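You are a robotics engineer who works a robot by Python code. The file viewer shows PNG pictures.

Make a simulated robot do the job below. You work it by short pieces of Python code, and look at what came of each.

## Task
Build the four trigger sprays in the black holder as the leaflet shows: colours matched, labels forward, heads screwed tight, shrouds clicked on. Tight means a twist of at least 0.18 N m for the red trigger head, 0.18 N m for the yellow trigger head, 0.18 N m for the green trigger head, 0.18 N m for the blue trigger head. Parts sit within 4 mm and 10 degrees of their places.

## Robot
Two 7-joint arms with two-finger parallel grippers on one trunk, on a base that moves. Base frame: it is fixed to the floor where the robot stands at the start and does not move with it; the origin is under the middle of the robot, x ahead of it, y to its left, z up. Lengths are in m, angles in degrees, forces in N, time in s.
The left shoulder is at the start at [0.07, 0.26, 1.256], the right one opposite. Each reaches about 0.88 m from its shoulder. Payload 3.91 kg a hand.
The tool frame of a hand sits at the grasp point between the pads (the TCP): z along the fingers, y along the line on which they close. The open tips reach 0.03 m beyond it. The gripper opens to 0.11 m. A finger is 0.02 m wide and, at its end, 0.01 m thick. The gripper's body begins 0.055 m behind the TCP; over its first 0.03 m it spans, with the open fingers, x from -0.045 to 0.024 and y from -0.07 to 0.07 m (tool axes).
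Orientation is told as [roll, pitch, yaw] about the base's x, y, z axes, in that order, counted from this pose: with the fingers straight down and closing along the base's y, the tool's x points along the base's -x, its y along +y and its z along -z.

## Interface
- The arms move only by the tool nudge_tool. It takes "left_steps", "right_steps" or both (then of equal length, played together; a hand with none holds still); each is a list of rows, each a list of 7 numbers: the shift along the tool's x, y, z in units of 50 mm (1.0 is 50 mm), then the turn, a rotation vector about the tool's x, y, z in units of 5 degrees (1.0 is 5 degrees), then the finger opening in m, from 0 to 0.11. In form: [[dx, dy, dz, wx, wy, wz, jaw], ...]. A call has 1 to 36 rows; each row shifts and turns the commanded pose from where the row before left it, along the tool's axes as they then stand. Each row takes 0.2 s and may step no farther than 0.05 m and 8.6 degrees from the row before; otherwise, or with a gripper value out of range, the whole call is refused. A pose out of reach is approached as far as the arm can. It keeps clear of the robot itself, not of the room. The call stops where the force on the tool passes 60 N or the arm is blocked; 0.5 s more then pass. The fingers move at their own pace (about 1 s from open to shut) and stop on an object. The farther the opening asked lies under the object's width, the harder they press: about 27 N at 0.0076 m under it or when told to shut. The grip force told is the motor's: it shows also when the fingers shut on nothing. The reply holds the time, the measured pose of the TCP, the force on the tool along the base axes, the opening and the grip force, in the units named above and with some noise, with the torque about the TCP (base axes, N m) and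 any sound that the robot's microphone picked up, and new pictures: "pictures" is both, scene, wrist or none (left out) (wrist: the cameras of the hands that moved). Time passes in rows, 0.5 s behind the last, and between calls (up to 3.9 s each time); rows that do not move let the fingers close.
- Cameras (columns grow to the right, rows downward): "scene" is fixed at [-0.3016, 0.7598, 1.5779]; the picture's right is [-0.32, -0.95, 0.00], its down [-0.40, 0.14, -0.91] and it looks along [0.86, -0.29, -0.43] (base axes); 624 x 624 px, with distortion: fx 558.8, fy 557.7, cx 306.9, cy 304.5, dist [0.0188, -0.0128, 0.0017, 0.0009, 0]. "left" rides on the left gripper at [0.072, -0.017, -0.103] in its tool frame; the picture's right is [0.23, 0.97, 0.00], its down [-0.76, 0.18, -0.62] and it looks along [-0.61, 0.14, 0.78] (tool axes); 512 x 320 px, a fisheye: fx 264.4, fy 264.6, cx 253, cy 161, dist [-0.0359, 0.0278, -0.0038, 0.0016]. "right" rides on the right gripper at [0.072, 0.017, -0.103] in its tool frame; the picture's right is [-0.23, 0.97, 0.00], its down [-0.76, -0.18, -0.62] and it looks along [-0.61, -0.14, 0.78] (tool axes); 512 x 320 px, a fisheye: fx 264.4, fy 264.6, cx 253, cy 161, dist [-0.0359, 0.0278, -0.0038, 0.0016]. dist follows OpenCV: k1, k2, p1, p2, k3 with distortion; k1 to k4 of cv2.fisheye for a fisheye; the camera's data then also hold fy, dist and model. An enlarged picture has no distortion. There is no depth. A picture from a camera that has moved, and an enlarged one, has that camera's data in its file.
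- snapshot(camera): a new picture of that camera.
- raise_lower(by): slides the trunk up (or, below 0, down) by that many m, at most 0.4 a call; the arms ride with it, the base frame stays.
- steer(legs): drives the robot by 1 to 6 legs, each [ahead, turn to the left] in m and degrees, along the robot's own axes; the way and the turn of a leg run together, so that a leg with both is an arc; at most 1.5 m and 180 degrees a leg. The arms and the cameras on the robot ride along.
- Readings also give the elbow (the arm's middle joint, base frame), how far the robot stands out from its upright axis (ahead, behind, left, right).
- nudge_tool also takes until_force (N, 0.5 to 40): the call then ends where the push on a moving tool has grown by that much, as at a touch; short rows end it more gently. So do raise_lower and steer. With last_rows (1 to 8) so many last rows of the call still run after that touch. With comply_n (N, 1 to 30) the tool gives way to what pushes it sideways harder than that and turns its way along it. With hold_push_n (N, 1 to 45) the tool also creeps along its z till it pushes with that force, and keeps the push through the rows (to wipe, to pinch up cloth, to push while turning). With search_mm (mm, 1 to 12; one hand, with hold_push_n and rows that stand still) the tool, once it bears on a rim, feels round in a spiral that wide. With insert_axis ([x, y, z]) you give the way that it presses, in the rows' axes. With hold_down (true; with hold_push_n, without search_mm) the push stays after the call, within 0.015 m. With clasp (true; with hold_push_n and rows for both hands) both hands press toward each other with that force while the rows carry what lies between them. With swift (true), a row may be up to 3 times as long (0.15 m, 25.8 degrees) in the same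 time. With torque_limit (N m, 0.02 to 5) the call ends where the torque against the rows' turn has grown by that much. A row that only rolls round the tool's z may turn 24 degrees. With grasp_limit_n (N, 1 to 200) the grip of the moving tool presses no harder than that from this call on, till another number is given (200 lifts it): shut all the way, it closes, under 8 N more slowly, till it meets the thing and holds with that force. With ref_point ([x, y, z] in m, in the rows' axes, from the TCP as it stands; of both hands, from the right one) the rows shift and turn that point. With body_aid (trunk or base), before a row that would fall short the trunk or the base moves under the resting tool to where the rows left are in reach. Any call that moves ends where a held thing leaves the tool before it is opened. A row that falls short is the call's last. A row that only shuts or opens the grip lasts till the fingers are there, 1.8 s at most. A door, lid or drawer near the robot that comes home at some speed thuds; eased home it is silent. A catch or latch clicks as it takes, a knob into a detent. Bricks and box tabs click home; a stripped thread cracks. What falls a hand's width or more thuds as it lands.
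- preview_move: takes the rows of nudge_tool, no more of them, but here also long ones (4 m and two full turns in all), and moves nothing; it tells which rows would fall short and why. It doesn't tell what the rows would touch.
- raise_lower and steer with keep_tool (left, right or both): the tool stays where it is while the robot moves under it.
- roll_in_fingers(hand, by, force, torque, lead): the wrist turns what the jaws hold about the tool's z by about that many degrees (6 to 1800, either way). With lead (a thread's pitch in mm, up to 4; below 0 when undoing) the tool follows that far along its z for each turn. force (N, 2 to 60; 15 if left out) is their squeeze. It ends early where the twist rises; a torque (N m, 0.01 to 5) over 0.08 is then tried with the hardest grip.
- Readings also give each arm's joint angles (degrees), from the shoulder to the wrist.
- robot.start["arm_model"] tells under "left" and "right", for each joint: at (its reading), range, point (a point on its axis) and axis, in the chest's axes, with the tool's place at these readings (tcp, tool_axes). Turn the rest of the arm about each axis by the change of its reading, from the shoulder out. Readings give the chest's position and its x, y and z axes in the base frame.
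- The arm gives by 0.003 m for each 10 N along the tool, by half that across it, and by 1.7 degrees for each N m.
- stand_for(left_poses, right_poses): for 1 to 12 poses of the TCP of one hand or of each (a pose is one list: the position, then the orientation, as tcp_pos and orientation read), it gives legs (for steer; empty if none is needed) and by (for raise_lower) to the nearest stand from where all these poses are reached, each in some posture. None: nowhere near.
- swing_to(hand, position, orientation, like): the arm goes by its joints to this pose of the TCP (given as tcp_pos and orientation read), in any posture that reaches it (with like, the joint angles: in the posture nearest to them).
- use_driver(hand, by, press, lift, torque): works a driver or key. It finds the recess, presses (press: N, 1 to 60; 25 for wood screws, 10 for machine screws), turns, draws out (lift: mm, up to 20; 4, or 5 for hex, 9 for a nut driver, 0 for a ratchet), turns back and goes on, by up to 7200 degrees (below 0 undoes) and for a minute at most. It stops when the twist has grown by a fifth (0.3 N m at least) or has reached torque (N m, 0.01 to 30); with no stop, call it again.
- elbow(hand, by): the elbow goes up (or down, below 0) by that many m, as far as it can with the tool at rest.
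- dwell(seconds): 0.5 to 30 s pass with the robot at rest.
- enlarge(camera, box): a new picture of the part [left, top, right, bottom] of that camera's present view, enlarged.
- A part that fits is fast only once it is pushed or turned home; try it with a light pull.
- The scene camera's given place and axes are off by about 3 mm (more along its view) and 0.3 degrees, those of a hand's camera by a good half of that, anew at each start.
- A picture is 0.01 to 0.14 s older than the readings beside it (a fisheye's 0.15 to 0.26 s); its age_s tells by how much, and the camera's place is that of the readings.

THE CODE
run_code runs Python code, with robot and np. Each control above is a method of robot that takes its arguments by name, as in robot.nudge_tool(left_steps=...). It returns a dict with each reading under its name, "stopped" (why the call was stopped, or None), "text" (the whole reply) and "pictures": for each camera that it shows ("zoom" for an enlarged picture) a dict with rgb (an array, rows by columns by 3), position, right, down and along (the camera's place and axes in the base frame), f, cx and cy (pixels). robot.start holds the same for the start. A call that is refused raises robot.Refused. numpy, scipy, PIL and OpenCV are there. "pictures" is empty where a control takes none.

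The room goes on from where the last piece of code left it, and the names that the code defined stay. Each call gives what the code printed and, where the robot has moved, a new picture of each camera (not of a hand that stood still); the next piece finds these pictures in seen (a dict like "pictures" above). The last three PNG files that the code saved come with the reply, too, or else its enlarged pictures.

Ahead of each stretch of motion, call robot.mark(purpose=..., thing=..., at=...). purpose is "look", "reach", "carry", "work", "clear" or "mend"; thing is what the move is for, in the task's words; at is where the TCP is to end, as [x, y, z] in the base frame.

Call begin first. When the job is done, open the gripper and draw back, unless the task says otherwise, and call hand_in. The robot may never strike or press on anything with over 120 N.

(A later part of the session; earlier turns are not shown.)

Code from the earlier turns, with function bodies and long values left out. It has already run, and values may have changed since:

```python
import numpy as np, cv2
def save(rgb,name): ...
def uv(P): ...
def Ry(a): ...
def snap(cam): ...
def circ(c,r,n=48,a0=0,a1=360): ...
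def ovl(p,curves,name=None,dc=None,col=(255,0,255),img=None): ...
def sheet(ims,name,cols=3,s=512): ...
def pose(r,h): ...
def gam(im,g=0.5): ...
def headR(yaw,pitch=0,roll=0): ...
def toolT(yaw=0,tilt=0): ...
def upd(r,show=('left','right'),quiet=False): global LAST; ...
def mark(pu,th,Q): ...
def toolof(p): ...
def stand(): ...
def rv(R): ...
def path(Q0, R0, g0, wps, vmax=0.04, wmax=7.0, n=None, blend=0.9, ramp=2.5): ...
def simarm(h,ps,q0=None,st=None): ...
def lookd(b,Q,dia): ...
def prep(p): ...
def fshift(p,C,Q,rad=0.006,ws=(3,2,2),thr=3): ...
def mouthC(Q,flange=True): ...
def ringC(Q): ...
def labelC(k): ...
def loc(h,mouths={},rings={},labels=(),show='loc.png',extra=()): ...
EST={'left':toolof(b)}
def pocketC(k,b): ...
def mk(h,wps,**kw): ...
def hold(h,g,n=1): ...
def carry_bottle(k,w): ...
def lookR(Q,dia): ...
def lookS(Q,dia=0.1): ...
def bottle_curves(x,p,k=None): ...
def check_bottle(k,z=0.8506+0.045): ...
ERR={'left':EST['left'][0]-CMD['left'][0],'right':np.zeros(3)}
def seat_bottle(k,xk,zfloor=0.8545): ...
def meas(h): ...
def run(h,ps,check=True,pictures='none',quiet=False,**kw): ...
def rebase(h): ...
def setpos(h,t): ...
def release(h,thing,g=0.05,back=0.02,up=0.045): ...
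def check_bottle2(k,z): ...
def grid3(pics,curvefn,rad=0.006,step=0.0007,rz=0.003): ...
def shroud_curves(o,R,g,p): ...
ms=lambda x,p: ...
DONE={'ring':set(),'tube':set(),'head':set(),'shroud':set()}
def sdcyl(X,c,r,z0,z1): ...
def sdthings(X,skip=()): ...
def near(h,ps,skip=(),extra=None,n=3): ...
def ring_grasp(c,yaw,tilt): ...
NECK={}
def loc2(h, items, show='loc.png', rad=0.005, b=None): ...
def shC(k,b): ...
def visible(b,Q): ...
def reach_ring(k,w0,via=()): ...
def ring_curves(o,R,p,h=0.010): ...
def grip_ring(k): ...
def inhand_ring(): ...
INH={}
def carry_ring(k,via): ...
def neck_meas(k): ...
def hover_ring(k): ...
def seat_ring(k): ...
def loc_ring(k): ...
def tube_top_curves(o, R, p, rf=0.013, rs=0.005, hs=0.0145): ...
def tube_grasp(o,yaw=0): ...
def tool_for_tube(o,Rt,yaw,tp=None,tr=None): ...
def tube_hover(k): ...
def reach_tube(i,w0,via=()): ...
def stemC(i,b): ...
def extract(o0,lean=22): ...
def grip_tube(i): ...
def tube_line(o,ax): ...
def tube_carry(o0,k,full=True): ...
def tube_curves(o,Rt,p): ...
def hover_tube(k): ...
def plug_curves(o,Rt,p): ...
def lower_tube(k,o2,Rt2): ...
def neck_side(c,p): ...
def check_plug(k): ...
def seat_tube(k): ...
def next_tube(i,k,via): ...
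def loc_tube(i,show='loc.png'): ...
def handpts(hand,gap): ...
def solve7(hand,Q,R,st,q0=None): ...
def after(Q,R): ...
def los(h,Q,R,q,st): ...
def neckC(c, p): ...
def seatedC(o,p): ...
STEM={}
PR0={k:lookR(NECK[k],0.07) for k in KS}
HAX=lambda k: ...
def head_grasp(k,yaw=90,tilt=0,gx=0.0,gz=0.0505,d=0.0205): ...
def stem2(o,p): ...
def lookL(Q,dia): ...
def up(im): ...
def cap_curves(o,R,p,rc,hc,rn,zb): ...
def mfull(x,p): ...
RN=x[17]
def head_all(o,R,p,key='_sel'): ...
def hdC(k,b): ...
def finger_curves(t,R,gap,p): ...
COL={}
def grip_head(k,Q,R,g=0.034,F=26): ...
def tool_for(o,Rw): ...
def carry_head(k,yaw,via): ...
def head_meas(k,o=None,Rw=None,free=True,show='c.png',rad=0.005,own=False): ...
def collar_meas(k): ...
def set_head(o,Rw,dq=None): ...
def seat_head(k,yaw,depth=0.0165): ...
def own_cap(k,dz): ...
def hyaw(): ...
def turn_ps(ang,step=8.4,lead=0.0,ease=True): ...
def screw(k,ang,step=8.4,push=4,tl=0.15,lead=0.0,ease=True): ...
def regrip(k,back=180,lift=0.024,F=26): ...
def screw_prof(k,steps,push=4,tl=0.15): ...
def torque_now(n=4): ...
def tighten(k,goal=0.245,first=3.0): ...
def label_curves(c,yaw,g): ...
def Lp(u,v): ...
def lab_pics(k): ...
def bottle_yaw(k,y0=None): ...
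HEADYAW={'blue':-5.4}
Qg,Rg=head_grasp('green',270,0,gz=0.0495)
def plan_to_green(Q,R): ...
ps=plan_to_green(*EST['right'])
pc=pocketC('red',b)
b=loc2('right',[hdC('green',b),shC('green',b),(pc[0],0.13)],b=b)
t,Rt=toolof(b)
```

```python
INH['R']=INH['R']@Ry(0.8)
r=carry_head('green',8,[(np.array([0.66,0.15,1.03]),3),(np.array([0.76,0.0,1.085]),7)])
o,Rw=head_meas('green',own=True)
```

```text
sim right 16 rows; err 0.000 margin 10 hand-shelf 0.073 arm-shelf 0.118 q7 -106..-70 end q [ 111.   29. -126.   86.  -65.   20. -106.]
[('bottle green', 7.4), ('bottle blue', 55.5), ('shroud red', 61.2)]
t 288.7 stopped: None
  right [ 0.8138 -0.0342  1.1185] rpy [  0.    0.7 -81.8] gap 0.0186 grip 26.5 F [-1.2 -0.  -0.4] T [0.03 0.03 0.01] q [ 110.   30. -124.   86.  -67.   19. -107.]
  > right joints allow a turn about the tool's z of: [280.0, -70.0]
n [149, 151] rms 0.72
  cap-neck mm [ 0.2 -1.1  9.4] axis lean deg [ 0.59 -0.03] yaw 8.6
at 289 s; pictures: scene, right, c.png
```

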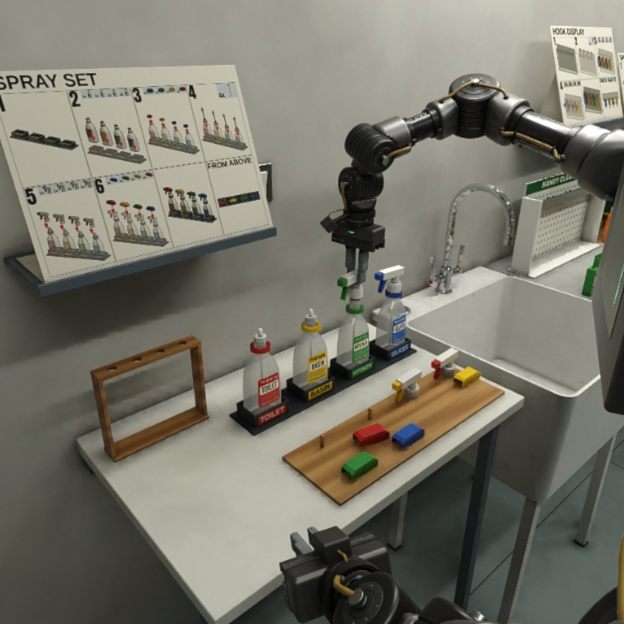

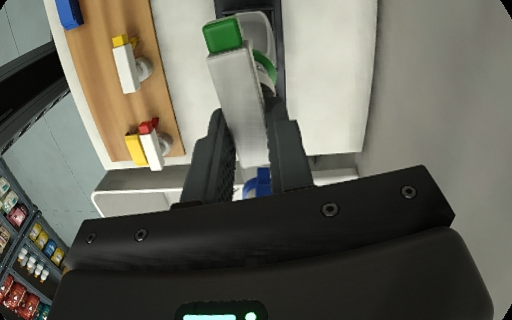

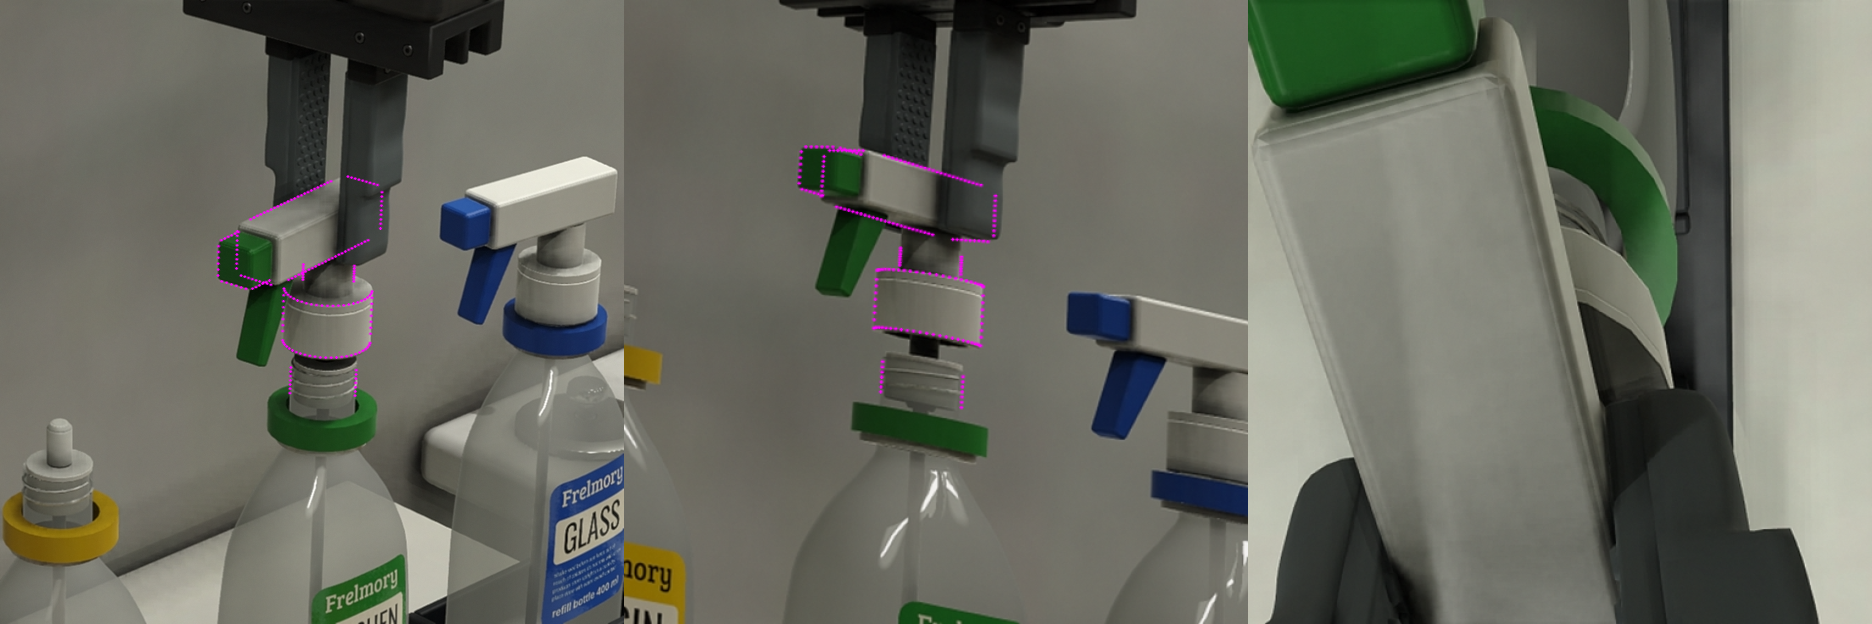

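```python
set_head(o,Rw); d=own_cap('green',0.0094); print(STEM)
```

```text
err mm [0.7 0.9 1.8]
  in hand [ 0.0976 -0.5094 69.9987]
cap-neck by own camera [ 2.1 -2.7  9.4]
{'red': array([0.8137, 0.2371, 1.0421]), 'yellow': array([0.814 , 0.102 , 1.0424]), 'green': array([ 0.8151, -0.0346,  1.0426]), 'blue': array([ 0.8158, -0.1696,  1.0427])}
at 289 s; pictures: own.png
```

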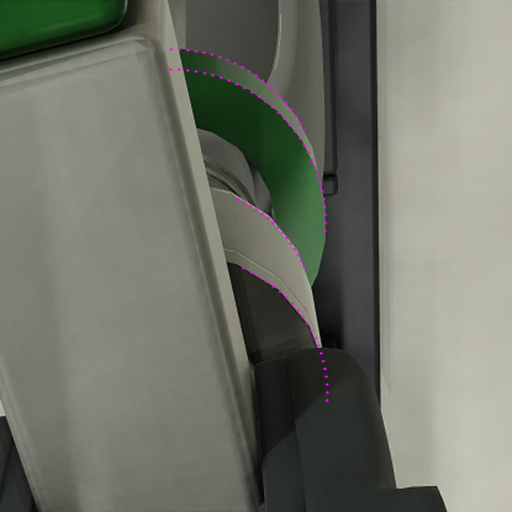

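```python
print(COL['green']-NECK['green'],RN)
br=snap('right'); Q,R=EST['right']; t,_=toolof(br); br['cor']=np.r_[Q-t,0,0,0]
pcs=[pocketC('green',br)]
pc=lookd(br,NECK['green']+[0.008,0.008,0],0.035); pc['cor']=br['cor']
c=NECK['green']; o0=Q+R@INH['p']
im=gam(pc['rgb']) if True else pc['rgb']
im2=ovl(pc,[circ(STEM['green'],0.0131,40,-20,100),circ(c-[0,0,0.004],0.0138,40,-20,100)],img=im)
im2=ovl(pc,[circ(o0,0.0167,40,-20,100),circ(o0+[0,0,0.0213],0.0167,40,-20,100)],img=im2,col=(0,255,255))
im2=ovl(pc,[circ(COL['green'],0.021,60,-20,100),circ(COL['green'],0.015,60,-20,100)],img=im2,col=(255,255,0))
sheet([im,im2,PR0['green']['rgb']],'a.png',3,624)
```

```text
[ 0.0012 -0.0012 -0.0185] 0.009600611522484818
at 289 s; pictures: a.png
```

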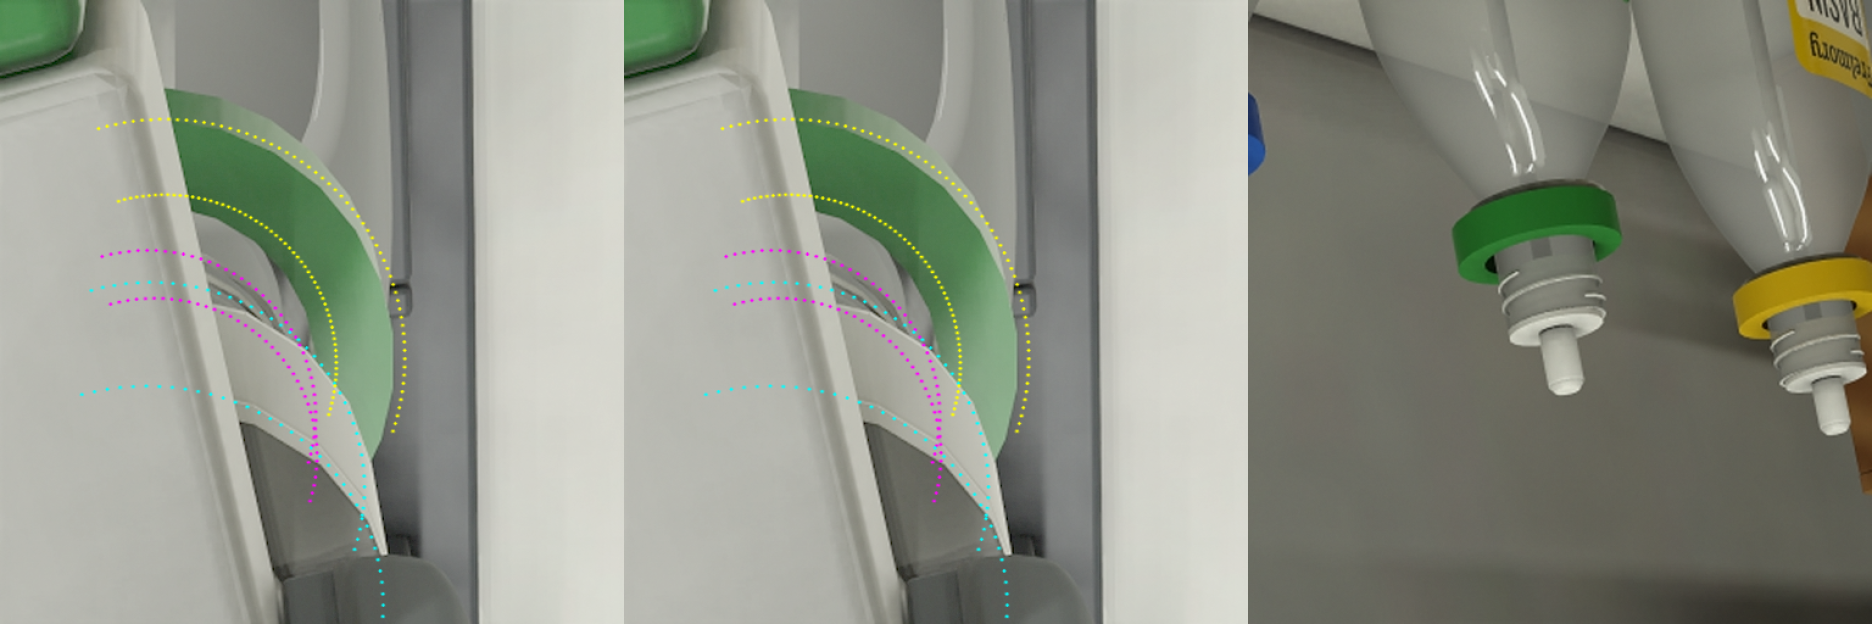

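```python
setpos('right',EST['right'][0]+[0.0004,0.0003,0])
r=seat_head('green',8,depth=0.0135)
o,Rw=head_meas('green',own=True)
```

```text
err mm [1.1 1.2 1.8]
t 291.5 stopped: stopped in row 12 (right hand): the force on the tool changed by as much as was asked; the commanded pose now lies on the row's line, as far along as the tool got
  right [ 0.8133 -0.0332  1.0998] rpy [  0.6   0.6 -82.5] gap 0.0186 grip 27.1 F [ 0.5  0.3 -0.3] T [-0.05  0.09 -0.04] q [ 108.   30. -124.   86.  -66.   16. -105.]
  > right joints allow a turn about the tool's z of: [280.0, -70.0]
  > stopped in row 12 (right hand): the force on the tool changed by as much as was asked; the commanded pose now lies on the row's line, as far along as the tool got
  est [ 0.8145 -0.0343  1.1016] meas [ 0.8141 -0.0329  1.1016]
  cap bottom vs mouth mm [ 0.   0.  -9.3]
n [148, 156] rms 0.62
  cap-neck mm [  1.5  -1.7 -10.4] axis lean deg [ 0.25 -0.04] yaw 7.8
at 291 s; pictures: scene, right, c.png
```

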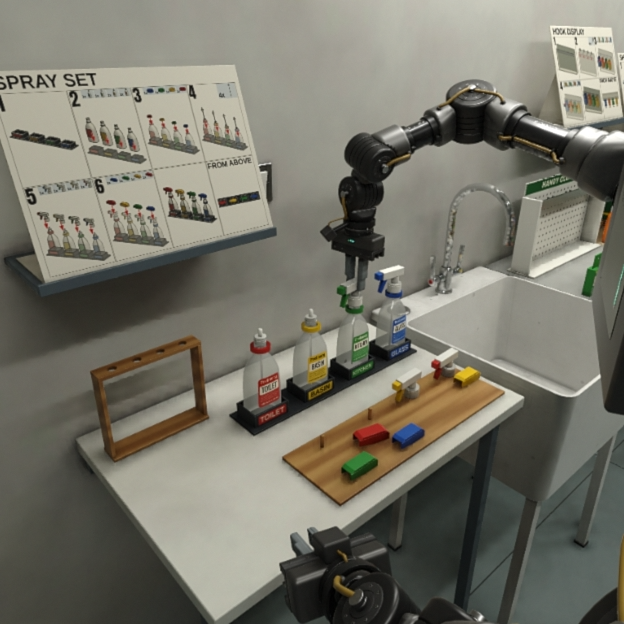

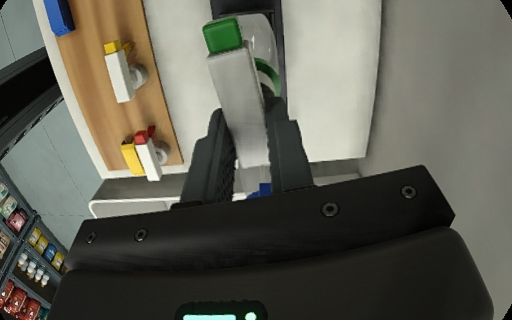

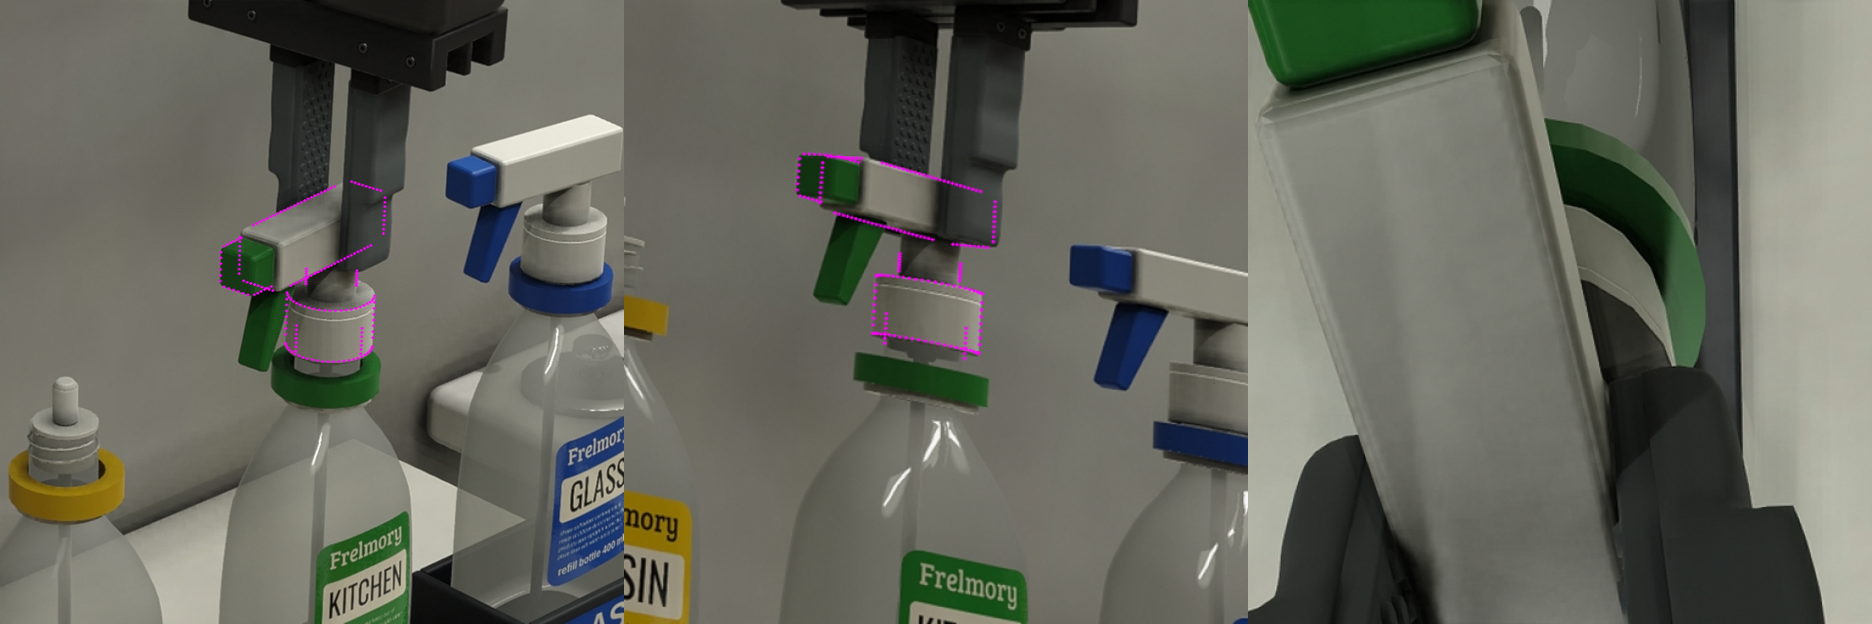

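```python
r=screw('green',-188,push=4,tl=0.15)
o,Rw=head_meas('green',own=True); bottle_yaw('green')
```

```text
t 296.7 stopped: None
  right [ 0.8135 -0.0327  1.0981] rpy [ 0.2  0.6 89.5] gap 0.0186 grip 27.2 F [-0.3 -1.2  3.3] T [-0.06 -0.11  0.01] q [  96.   32. -100.   80.  -85.    6.   75.]
  > right joints allow a turn about the tool's z of: [90.0, -260.0]
  est [ 0.8144 -0.032   1.1012] meas [ 0.8144 -0.032   1.1012]
  head yaw by hand 8.0 -> 180.0
n [164, 148] rms 0.69
  cap-neck mm [  1.4  -1.1 -12. ] axis lean deg [0.22 0.23] yaw 179.1
  bottle green yaw -5.8 [0.6 0.1]
at 297 s; pictures: scene, right, c.png
```

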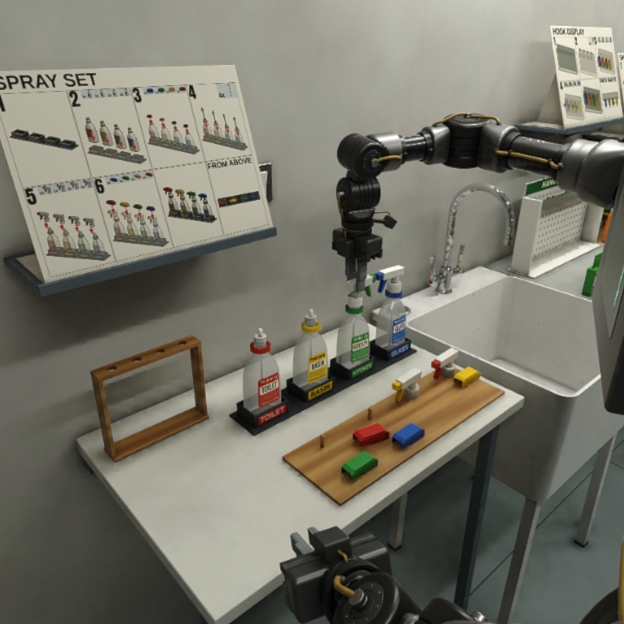

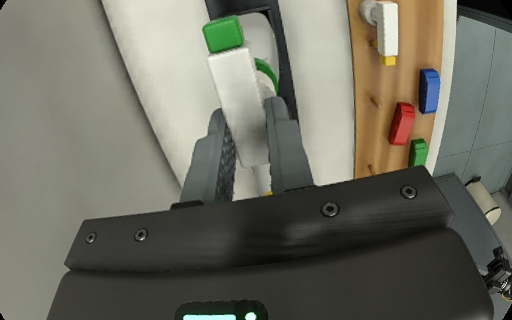

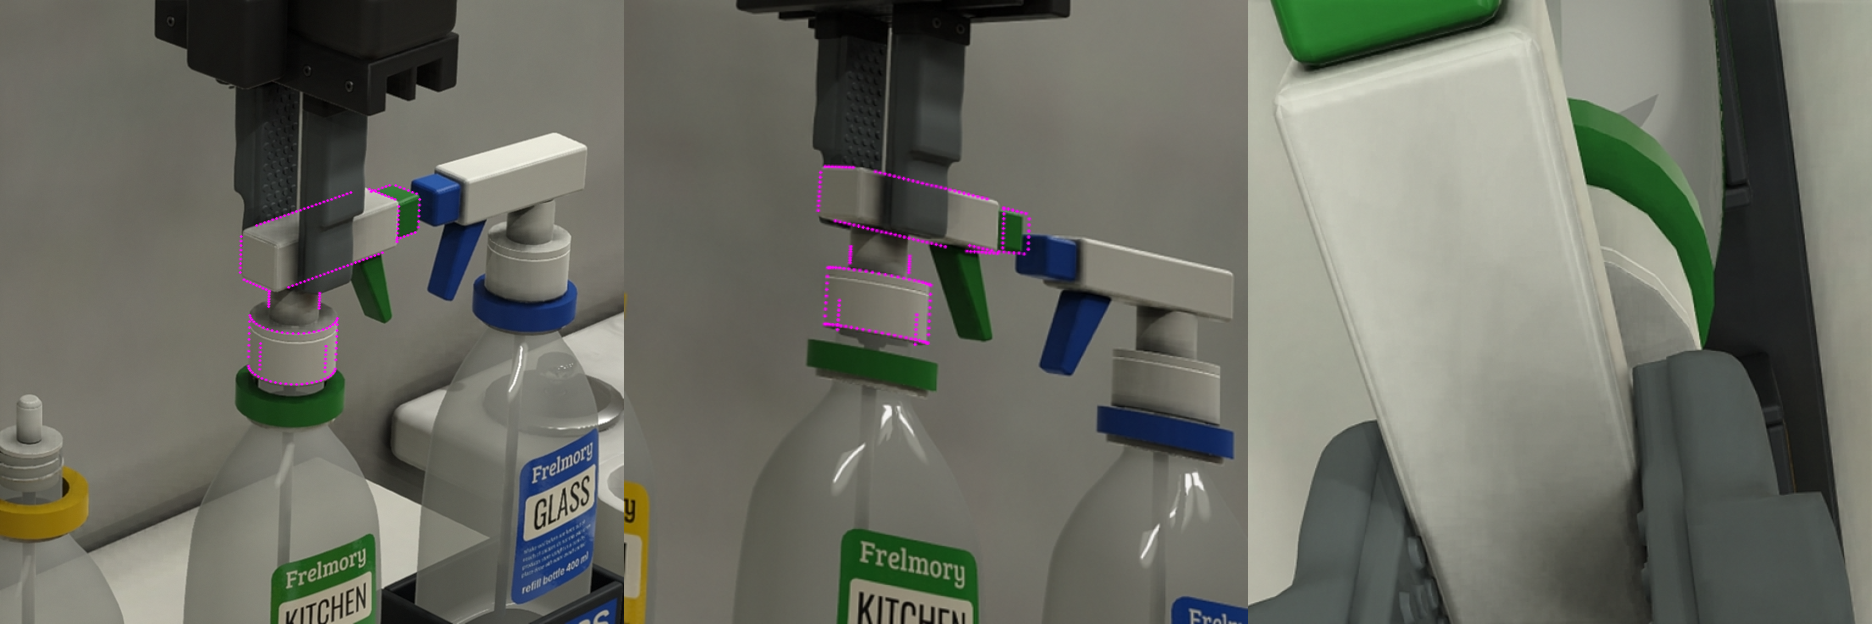

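```python
PROF=[10]+[20]*8+[10]
r=regrip('green'); r=screw_prof('green',PROF); assert not r['stopped']
r=regrip('green'); r=screw_prof('green',PROF); assert not r['stopped']
o,Rw=head_meas('green',own=True); bottle_yaw('green')
```

```text
t 300.8 stopped: None
  right [ 0.814  -0.034   1.0976] rpy [  0.2  -0.1 -90.6] gap 0.0191 grip 27.1 F [ 0.   0.5 -0.7] T [ 0.07  0.04 -0.03] q [ 108.   28. -126.   86.  -64.   18.  -97.]
  > right joints allow a turn about the tool's z of: [270.0, -80.0]
t 303.4 stopped: None
  right [ 0.8128 -0.0332  1.0962] rpy [-0.1  0.4 89.5] gap 0.0187 grip 27.3 F [-0.3 -0.7  3.2] T [-0.08 -0.09 -0.01] q [ 95.  32. -99.  81. -85.   5.  75.]
  > right joints allow a turn about the tool's z of: [90.0, -260.0]
  est [ 0.8129 -0.0315  1.0983] meas [ 0.8129 -0.0315  1.0983]
  head yaw by hand 180.0 -> -0.0
t 307.7 stopped: None
  right [ 0.8131 -0.0336  1.0961] rpy [ -0.1   0.1 -90.3] gap 0.0187 grip 26.9 F [ 0.9 -0.3  0.4] T [-0.   -0.03 -0.02] q [ 108.   29. -126.   86.  -64.   18.  -97.]
  > right joints allow a turn about the tool's z of: [270.0, -80.0]
t 310.3 stopped: None
  right [ 0.8127 -0.0336  1.095 ] rpy [-0.3  0.2 89.4] gap 0.0187 grip 26.6 F [ 0.3 -0.7  2.7] T [-0.05 -0.03 -0.02] q [ 95.  32. -99.  81. -85.   5.  76.]
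  > right joints allow a turn about the tool's z of: [90.0, -260.0]
  est [ 0.8133 -0.0319  1.0968] meas [ 0.8133 -0.0319  1.0968]
  head yaw by hand -0.0 -> 180.0
n [160, 162] rms 0.69
  cap-neck mm [  1.   -1.  -15.2] axis lean deg [-0.1   0.03] yaw 179.2
  bottle green yaw -6.0 [0.1 0.6]
at 310 s; pictures: scene, right, c.png
```

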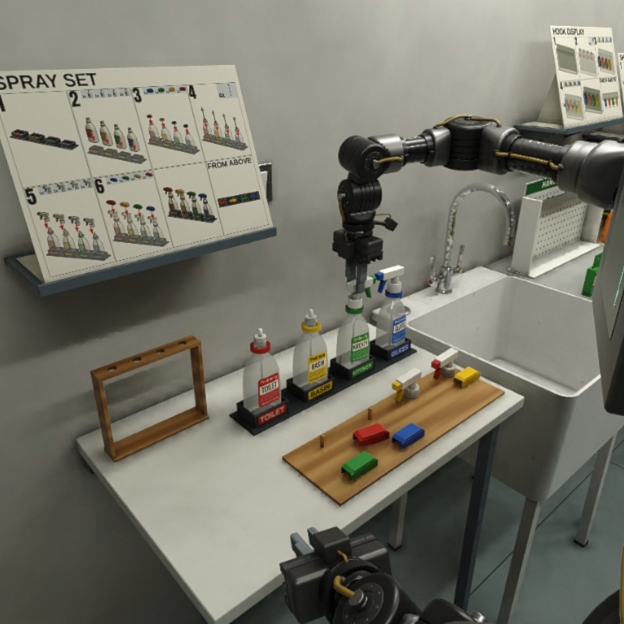

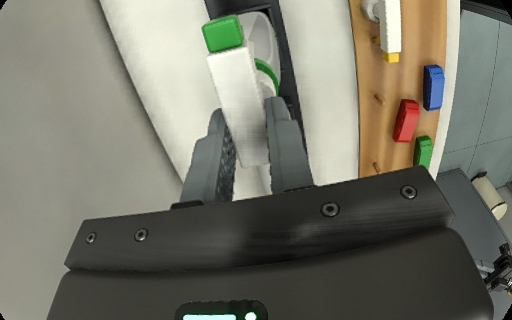

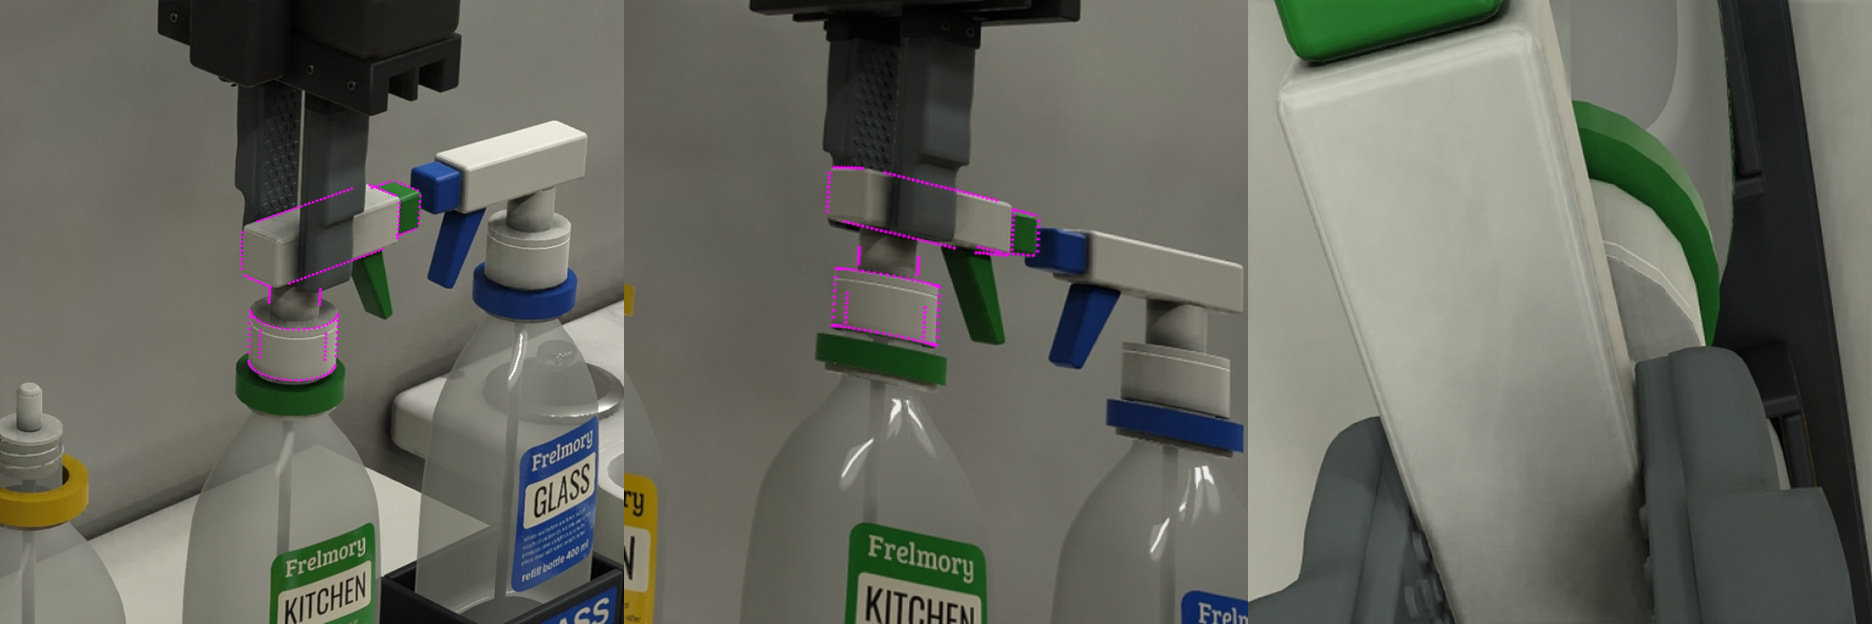

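```python
LASTP=[10]+[20]*7+[14,8,4.5,2.5,1.5,1]+[0.72]*22
print(sum(LASTP),len(LASTP))
r=regrip('green'); r=screw_prof('green',LASTP,push=3,tl=0.25)
o,Rw=head_meas('green',own=True); bottle_yaw('green')
```

```text
197.34 36
t 314.4 stopped: None
  right [ 0.815  -0.0328  1.095 ] rpy [ -0.1  -0.2 -90.3] gap 0.0188 grip 26.5 F [0.2 0.  0.7] T [-0.03 -0.03  0.01] q [ 108.   28. -126.   85.  -64.   18.  -97.]
  > right joints allow a turn about the tool's z of: [270.0, -80.0]
t 319.2 stopped: stopped in row 17 (right hand): the torque grew by the amount asked; the commanded pose is now the measured one
  right [ 0.8126 -0.0344  1.0943] rpy [-0.2 -0.1 87. ] gap 0.0188 grip 26.4 F [-0.5  0.1  1.1] T [0.02 0.   0.03] q [ 95.  33. -98.  81. -85.   5.  78.]
  > right joints allow a turn about the tool's z of: [90.0, -260.0]
  > stopped in row 17 (right hand): the torque grew by the amount asked; the commanded pose is now the measured one
  est [ 0.8135 -0.0328  1.096 ] meas [ 0.8135 -0.0328  1.096 ]
  head yaw by hand 180.0 -> -2.4
n [164, 173] rms 0.7
  cap-neck mm [  1.1  -1.6 -16.8] axis lean deg [0.47 0.05] yaw -2.4
  bottle green yaw -6.1 [0.2 0.2]
at 319 s; pictures: scene, c.png
```

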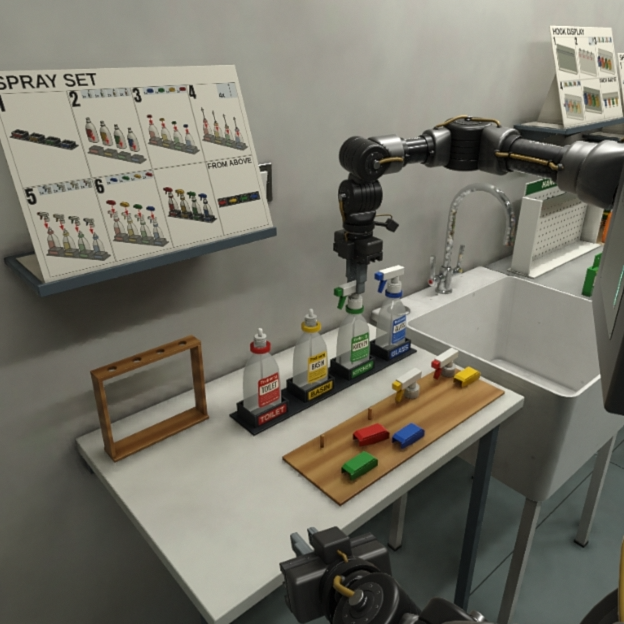

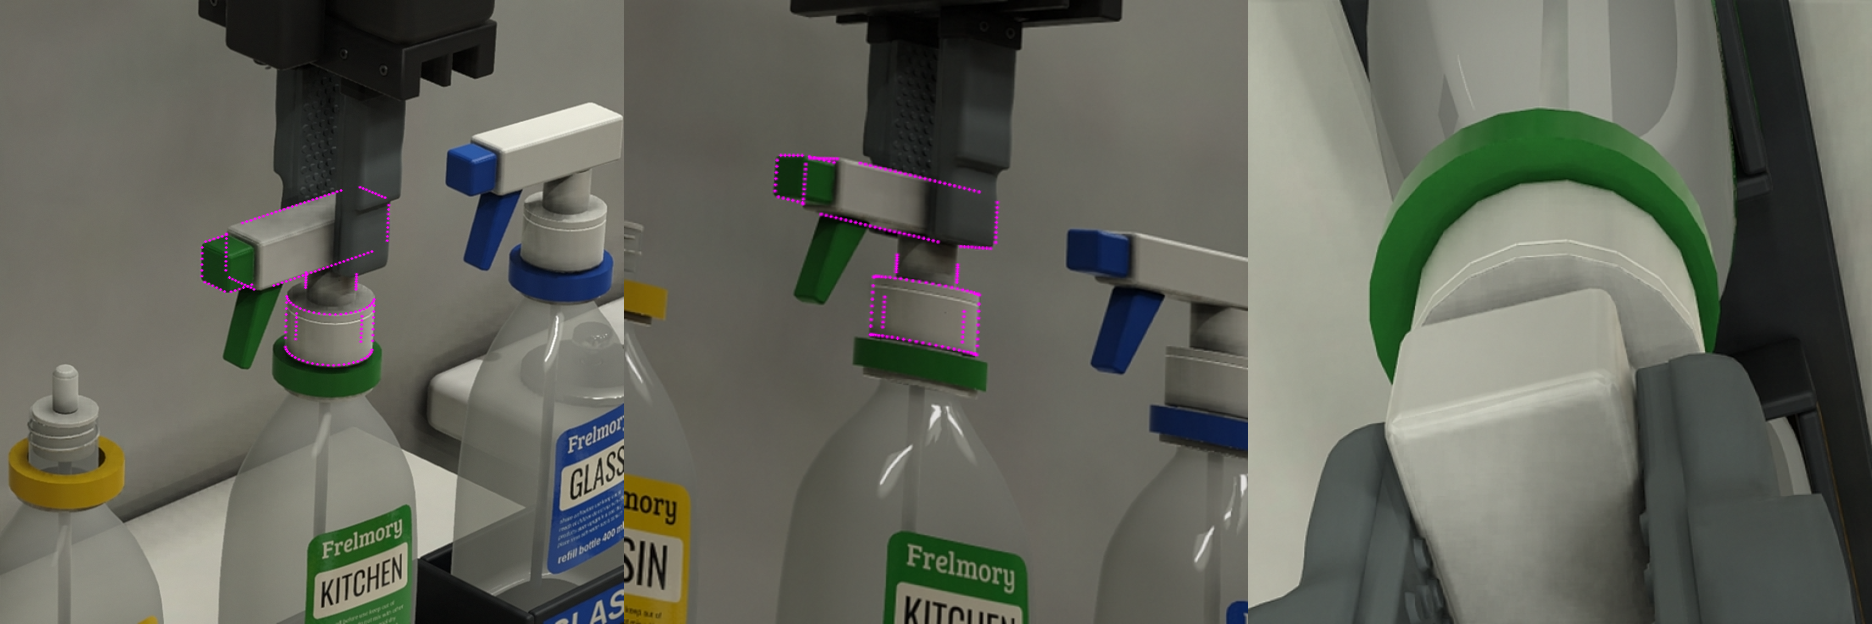

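```python
ps=turn_ps(-4.0,0.51,ease=False); mark('work','green trigger head',ps[-1][0])
r=run('right',ps,check=False,torque_limit=0.26); print(hyaw())
o,Rw=head_meas('green',show=None); bottle_yaw('green'); save(snap('scene')['rgb'],'a.png')
```

```text
t 321.8 stopped: None
  right [ 0.8128 -0.0341  1.0943] rpy [-0.2  0.  83.6] gap 0.0188 grip 26.9 F [ 1.3 -0.6  0.1] T [-0.06 -0.03  0.25] q [ 102.   31. -114.   84.  -74.   12.   85.]
  > right joints allow a turn about the tool's z of: [90.0, -270.0]
-6.436000000000014
n [160, 175] rms 0.72
  cap-neck mm [  1.   -1.  -16.7] axis lean deg [1.06 0.04] yaw -5.5
  bottle green yaw -6.6 [0.3 0.1]
at 322 s; pictures: scene, right, a.png
```

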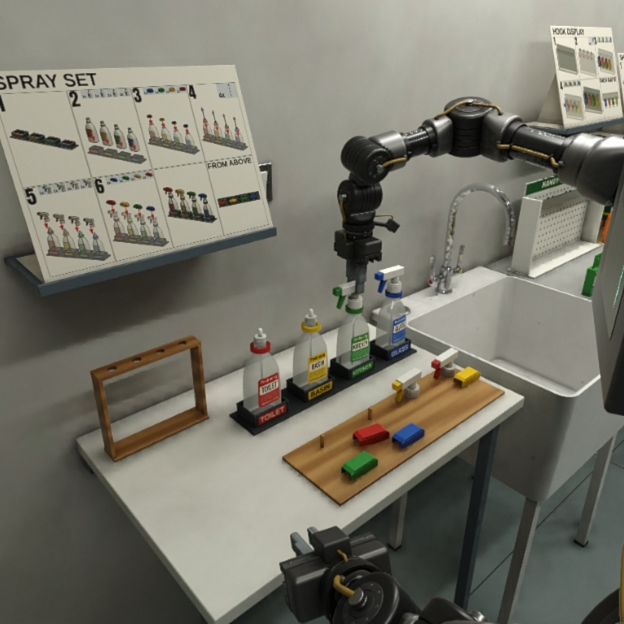

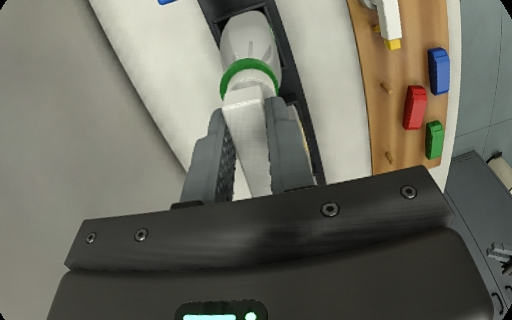

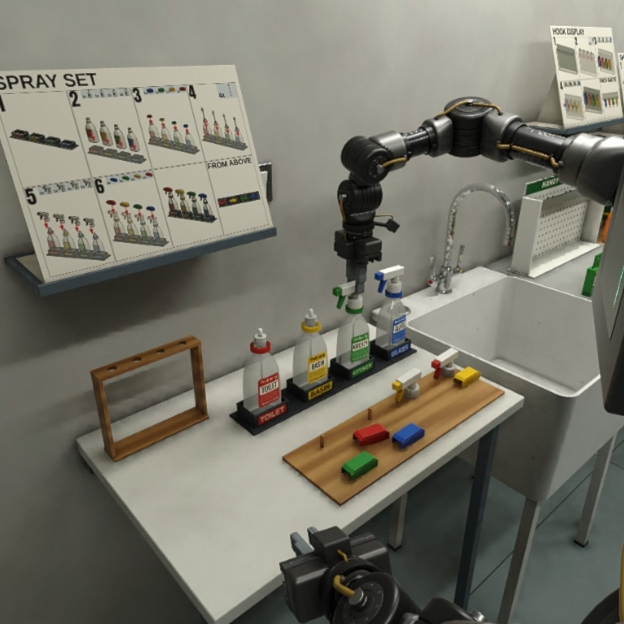

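```python
for i in range(4):
    r=upd(robot.dwell(seconds=0.5),quiet=True); print(r['time_s'],r['right_torque'],uv(r['right_mean force']).round(1),pose(r,'right')[0], r['right_orientation'])
```

```text
322.3 [-0.01, 0.02, 0.1] [ 0.2 -0.5  0.4] [ 0.8129 -0.034   1.0943] [-0.1, -0.1, 105.9]
322.8 [-0.02, 0.0, 0.15] [ 0.2 -0.4  0.5] [ 0.8129 -0.034   1.0943] [-0.1, -0.1, 105.9]
323.3 [-0.03, 0.03, 0.09] [0.  0.2 0.5] [ 0.8129 -0.034   1.0943] [-0.1, -0.1, 105.9]
323.9 [0.02, -0.01, 0.11] [-0.1 -0.   0.3] [ 0.8129 -0.034   1.0943] [-0.1, -0.1, 105.9]
at 324 s; pictures: scene
```

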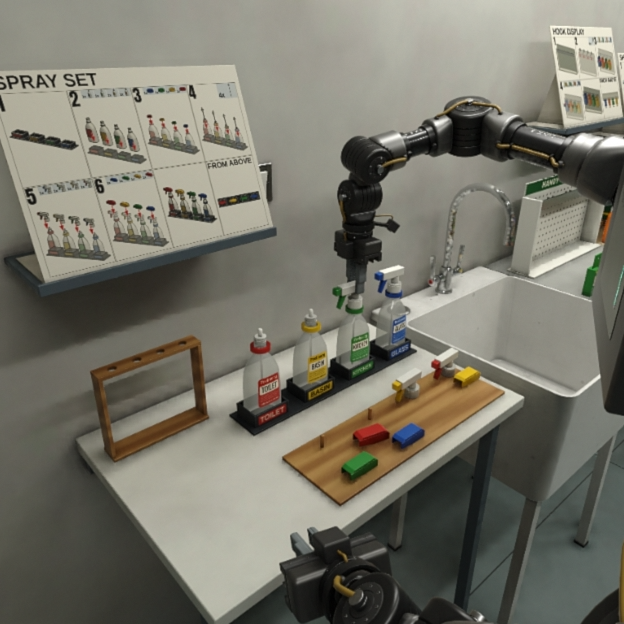

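```python
ps=turn_ps(-2.5,0.101,ease=False); mark('work','green trigger head',ps[-1][0])
r=run('right',ps,check=False,torque_limit=0.25); print(hyaw(),r['right_torque'],r['right_orientation'])
for i in range(4):
    r=upd(robot.dwell(seconds=0.5),quiet=True); print(r['time_s'],r['right_torque'],uv(r['right_mean force']).round(1), r['right_orientation'])
o,Rw=head_meas('green',show=None); bottle_yaw('green'); bottle_yaw('red'); bottle_yaw('blue'); save(np.zeros((8,8,3),np.uint8),'a.png')
```

```text
t 329.0 stopped: None
  right [ 0.8129 -0.0342  1.0943] rpy [-0.1 -0.1 81. ] gap 0.0188 grip 27.0 F [ 0.3 -1.   0.6] T [ 0.02 -0.01  0.25] q [ 104.   31. -117.   84.  -72.   14.   88.]
  > right joints allow a turn about the tool's z of: [80.0, -270.0]
-8.936000000000014 [0.02, 0.0, 0.25] [-0.1, -0.1, 103.5]
329.5 [0.01, 0.0, 0.18] [-0.2 -0.1  0.1] [-0.1, 0.0, 103.4]
330.0 [-0.04, 0.01, 0.16] [-0.1  0.1  0.5] [-0.1, 0.0, 103.4]
330.5 [-0.01, 0.03, 0.14] [0.1 0.  0.6] [-0.1, 0.0, 103.4]
331.1 [-0.01, 0.02, 0.16] [ 0.2 -0.   0.6] [-0.1, 0.0, 103.4]
n [157, 168] rms 0.7
  cap-neck mm [  1.1  -1.2 -16.7] axis lean deg [0.83 0.11] yaw -8.4
  bottle green yaw -6.0 [0.4 0.4]
  bottle red yaw -0.4 [-0.4  0.3]
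  bottle blue yaw 2.8 [ 0.2 -0.4]
at 331 s; pictures: scene, a.png
```

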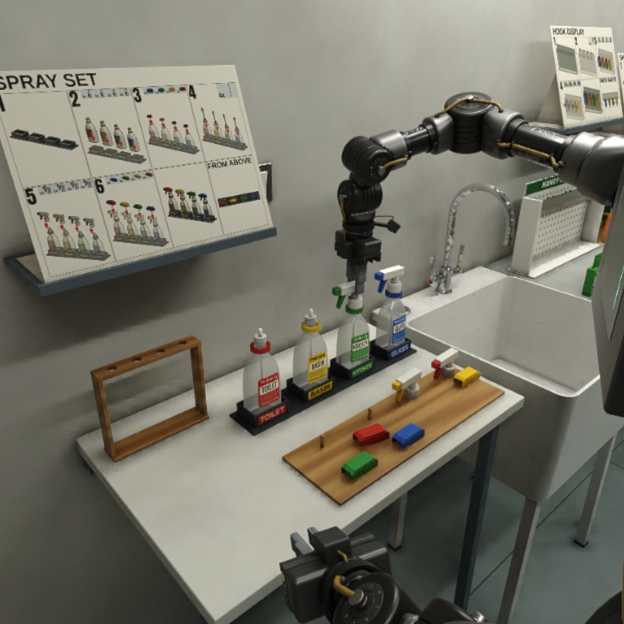

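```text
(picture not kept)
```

```python
ps=turn_ps(7.0,2.4); mark('work','green trigger head',ps[-1][0])
r=run('right',ps,check=False,torque_limit=0.3)
DONE['head'].add('green')
Qg,Rg=head_grasp('yellow',90,0,gz=0.0495)
def plan_to(Q,R):
    return path(Q,R,0.034,[(Q+[0,0,0.04],R,0.034),(np.array([0.72,-0.045,1.11]),Rg,0.034),(Qg-Rg[:,2]*0.10,Rg,0.034),(Qg-Rg[:,2]*0.04,Rg,0.034,0.5)],blend=1.0)
Q,R=EST['right']; ps=plan_to(Q-ERR['right'],R); simarm('right',ps); print(near('right',ps[2:]))
w=release('right','green trigger head',g=0.034,back=0.0,up=0.04)
ps=plan_to(*EST['right']); mark('reach','yellow trigger head',Qg)
r=run('right',ps)
b=snap('right'); b=loc2('right',[hdC('yellow',b),hdC('red',b),shC('yellow',b)],b=b); t,Rt=toolof(b); print(t,(t-EST['right'][0])*1000)
head_meas('green',NECK['green']+[0.0005,-0.001,-0.0167],headR(-1.5),show=None); bottle_yaw('green'); save(np.zeros((8,8,3),np.uint8),'a.png')
```

```text
t 331.9 stopped: None
  right [ 0.8131 -0.0346  1.0942] rpy [ 0.1 -0.2 87.5] gap 0.0188 grip 26.5 F [-0.4  0.2 -0.3] T [-0.04  0.03 -0.02] q [ 104.   31. -117.   84.  -71.   14.   82.]
  > right joints allow a turn about the tool's z of: [90.0, -260.0]
  sim right 12 rows; err 0.000 margin 18 hand-shelf 0.122 arm-shelf 0.150 q7 85..113 end q [  93.   29. -123.  114.  -63.   -9.  109.]
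[('bottle green', 6.3), ('head yellow', 22.3), ('bottle blue', 61.8)]
t 335.7 stopped: None
  right [ 0.6496 -0.0484  0.9655] rpy [-0.1  2.6 90.7] gap 0.034 grip 0.0 F [0.6 0.5 0.5] T [0.   0.01 0.01] q [  91.   30. -120.  113.  -64.  -10.  107.]
  > right joints allow a turn about the tool's z of: [60.0, -280.0]
n [148, 0, 0] rms 0.81
  cor [ 1.9 -1.1 -1.5] [-0.05  0.18 -0.11]
[ 0.6498 -0.0485  0.9641] [ 1.5413 -0.1296 -3.0781]
n [177, 178] rms 0.64
  cap-neck mm [  0.9  -1.2 -16.8] axis lean deg [ 0.47 -0.11] yaw -2.3
  bottle green yaw 0.3 [ 0.3 -0.1]
at 336 s; pictures: scene, right, loc.png, a.png
```

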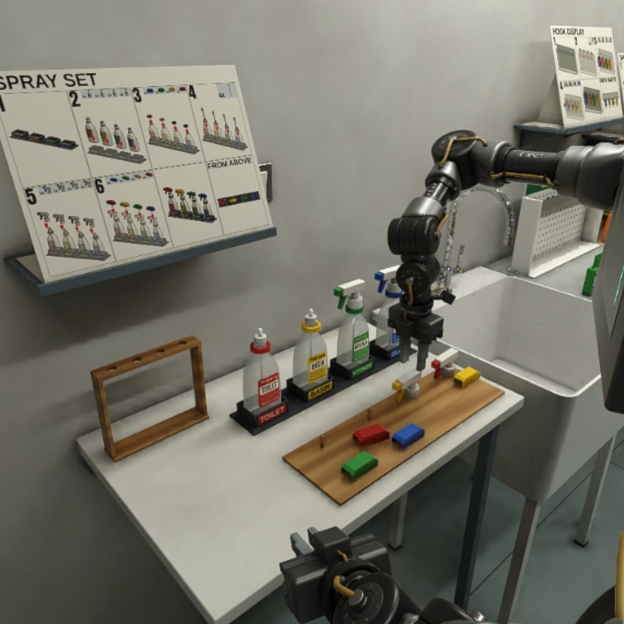

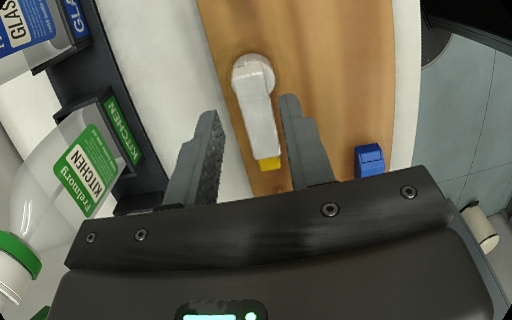

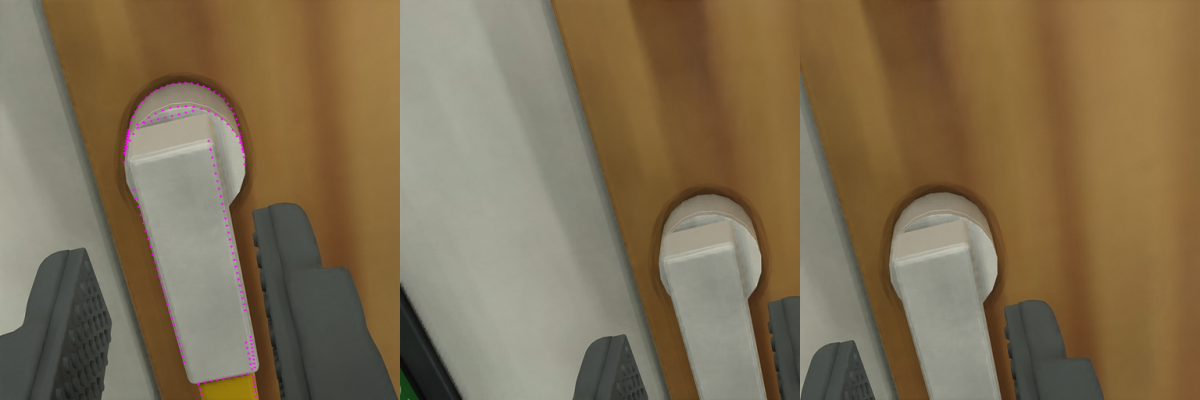

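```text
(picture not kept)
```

```python
HEADYAW['green']=-2.3; HEADYAW['blue']=-5.9
b=snap('right'); pc=pocketC('green',b); b=loc2('right',[hdC('yellow',b),(pc[0],0.13)],b=b); t,Rt=toolof(b); print(t,(t-EST['right'][0])*1000)
setpos('right',0.5*t+0.5*(EST['right'][0]+[0.0014,0,-0.002]))
mark('reach','yellow trigger head',Qg)
r=grip_head('yellow',Qg,Rg); INH['R']=INH['R']@Ry(0.8)
# dry run of the strokes at the yellow pocket
Qs=NECK['yellow']+[0,0,0.058]
for lift in (0,0.024):
    simarm('right',[(Qs+[0,0,lift],toolT(y,0),0.034) for y in [98,70,45,25,60,100,140,180,205]])
```

```text
n [148, 72] rms 0.78
  cor [ 1.3 -1.1 -1.3] [-0.08  0.03 -0.17]
[ 0.6496 -0.0486  0.9644] [ 1.3653 -0.2354 -2.7774]
  err mm [ 1.4 -0.1 -2.4]
t 337.8 stopped: None
  right [ 0.6475 -0.0498  0.9288] rpy [ 0.   2.6 90.7] gap 0.019 grip 27.0 F [0.1 0.5 0.2] T [ 0.01 -0.03  0.  ] q [  86.   29. -121.  109.  -62.  -13.  104.]
  > right joints allow a turn about the tool's z of: [70.0, -280.0]
  sim right 9 rows; err 0.000 margin 18 hand-shelf 0.035 arm-shelf 0.041 q7 -31..147 end q [ 105.    7. -128.   62.  -63.   29.  -31.]
  sim right 9 rows; err 0.000 margin 17 hand-shelf 0.013 arm-shelf 0.044 q7 -31..147 end q [ 107.    7. -129.   63.  -64.   31.  -31.]
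at 338 s; pictures: scene, right, loc.png
```

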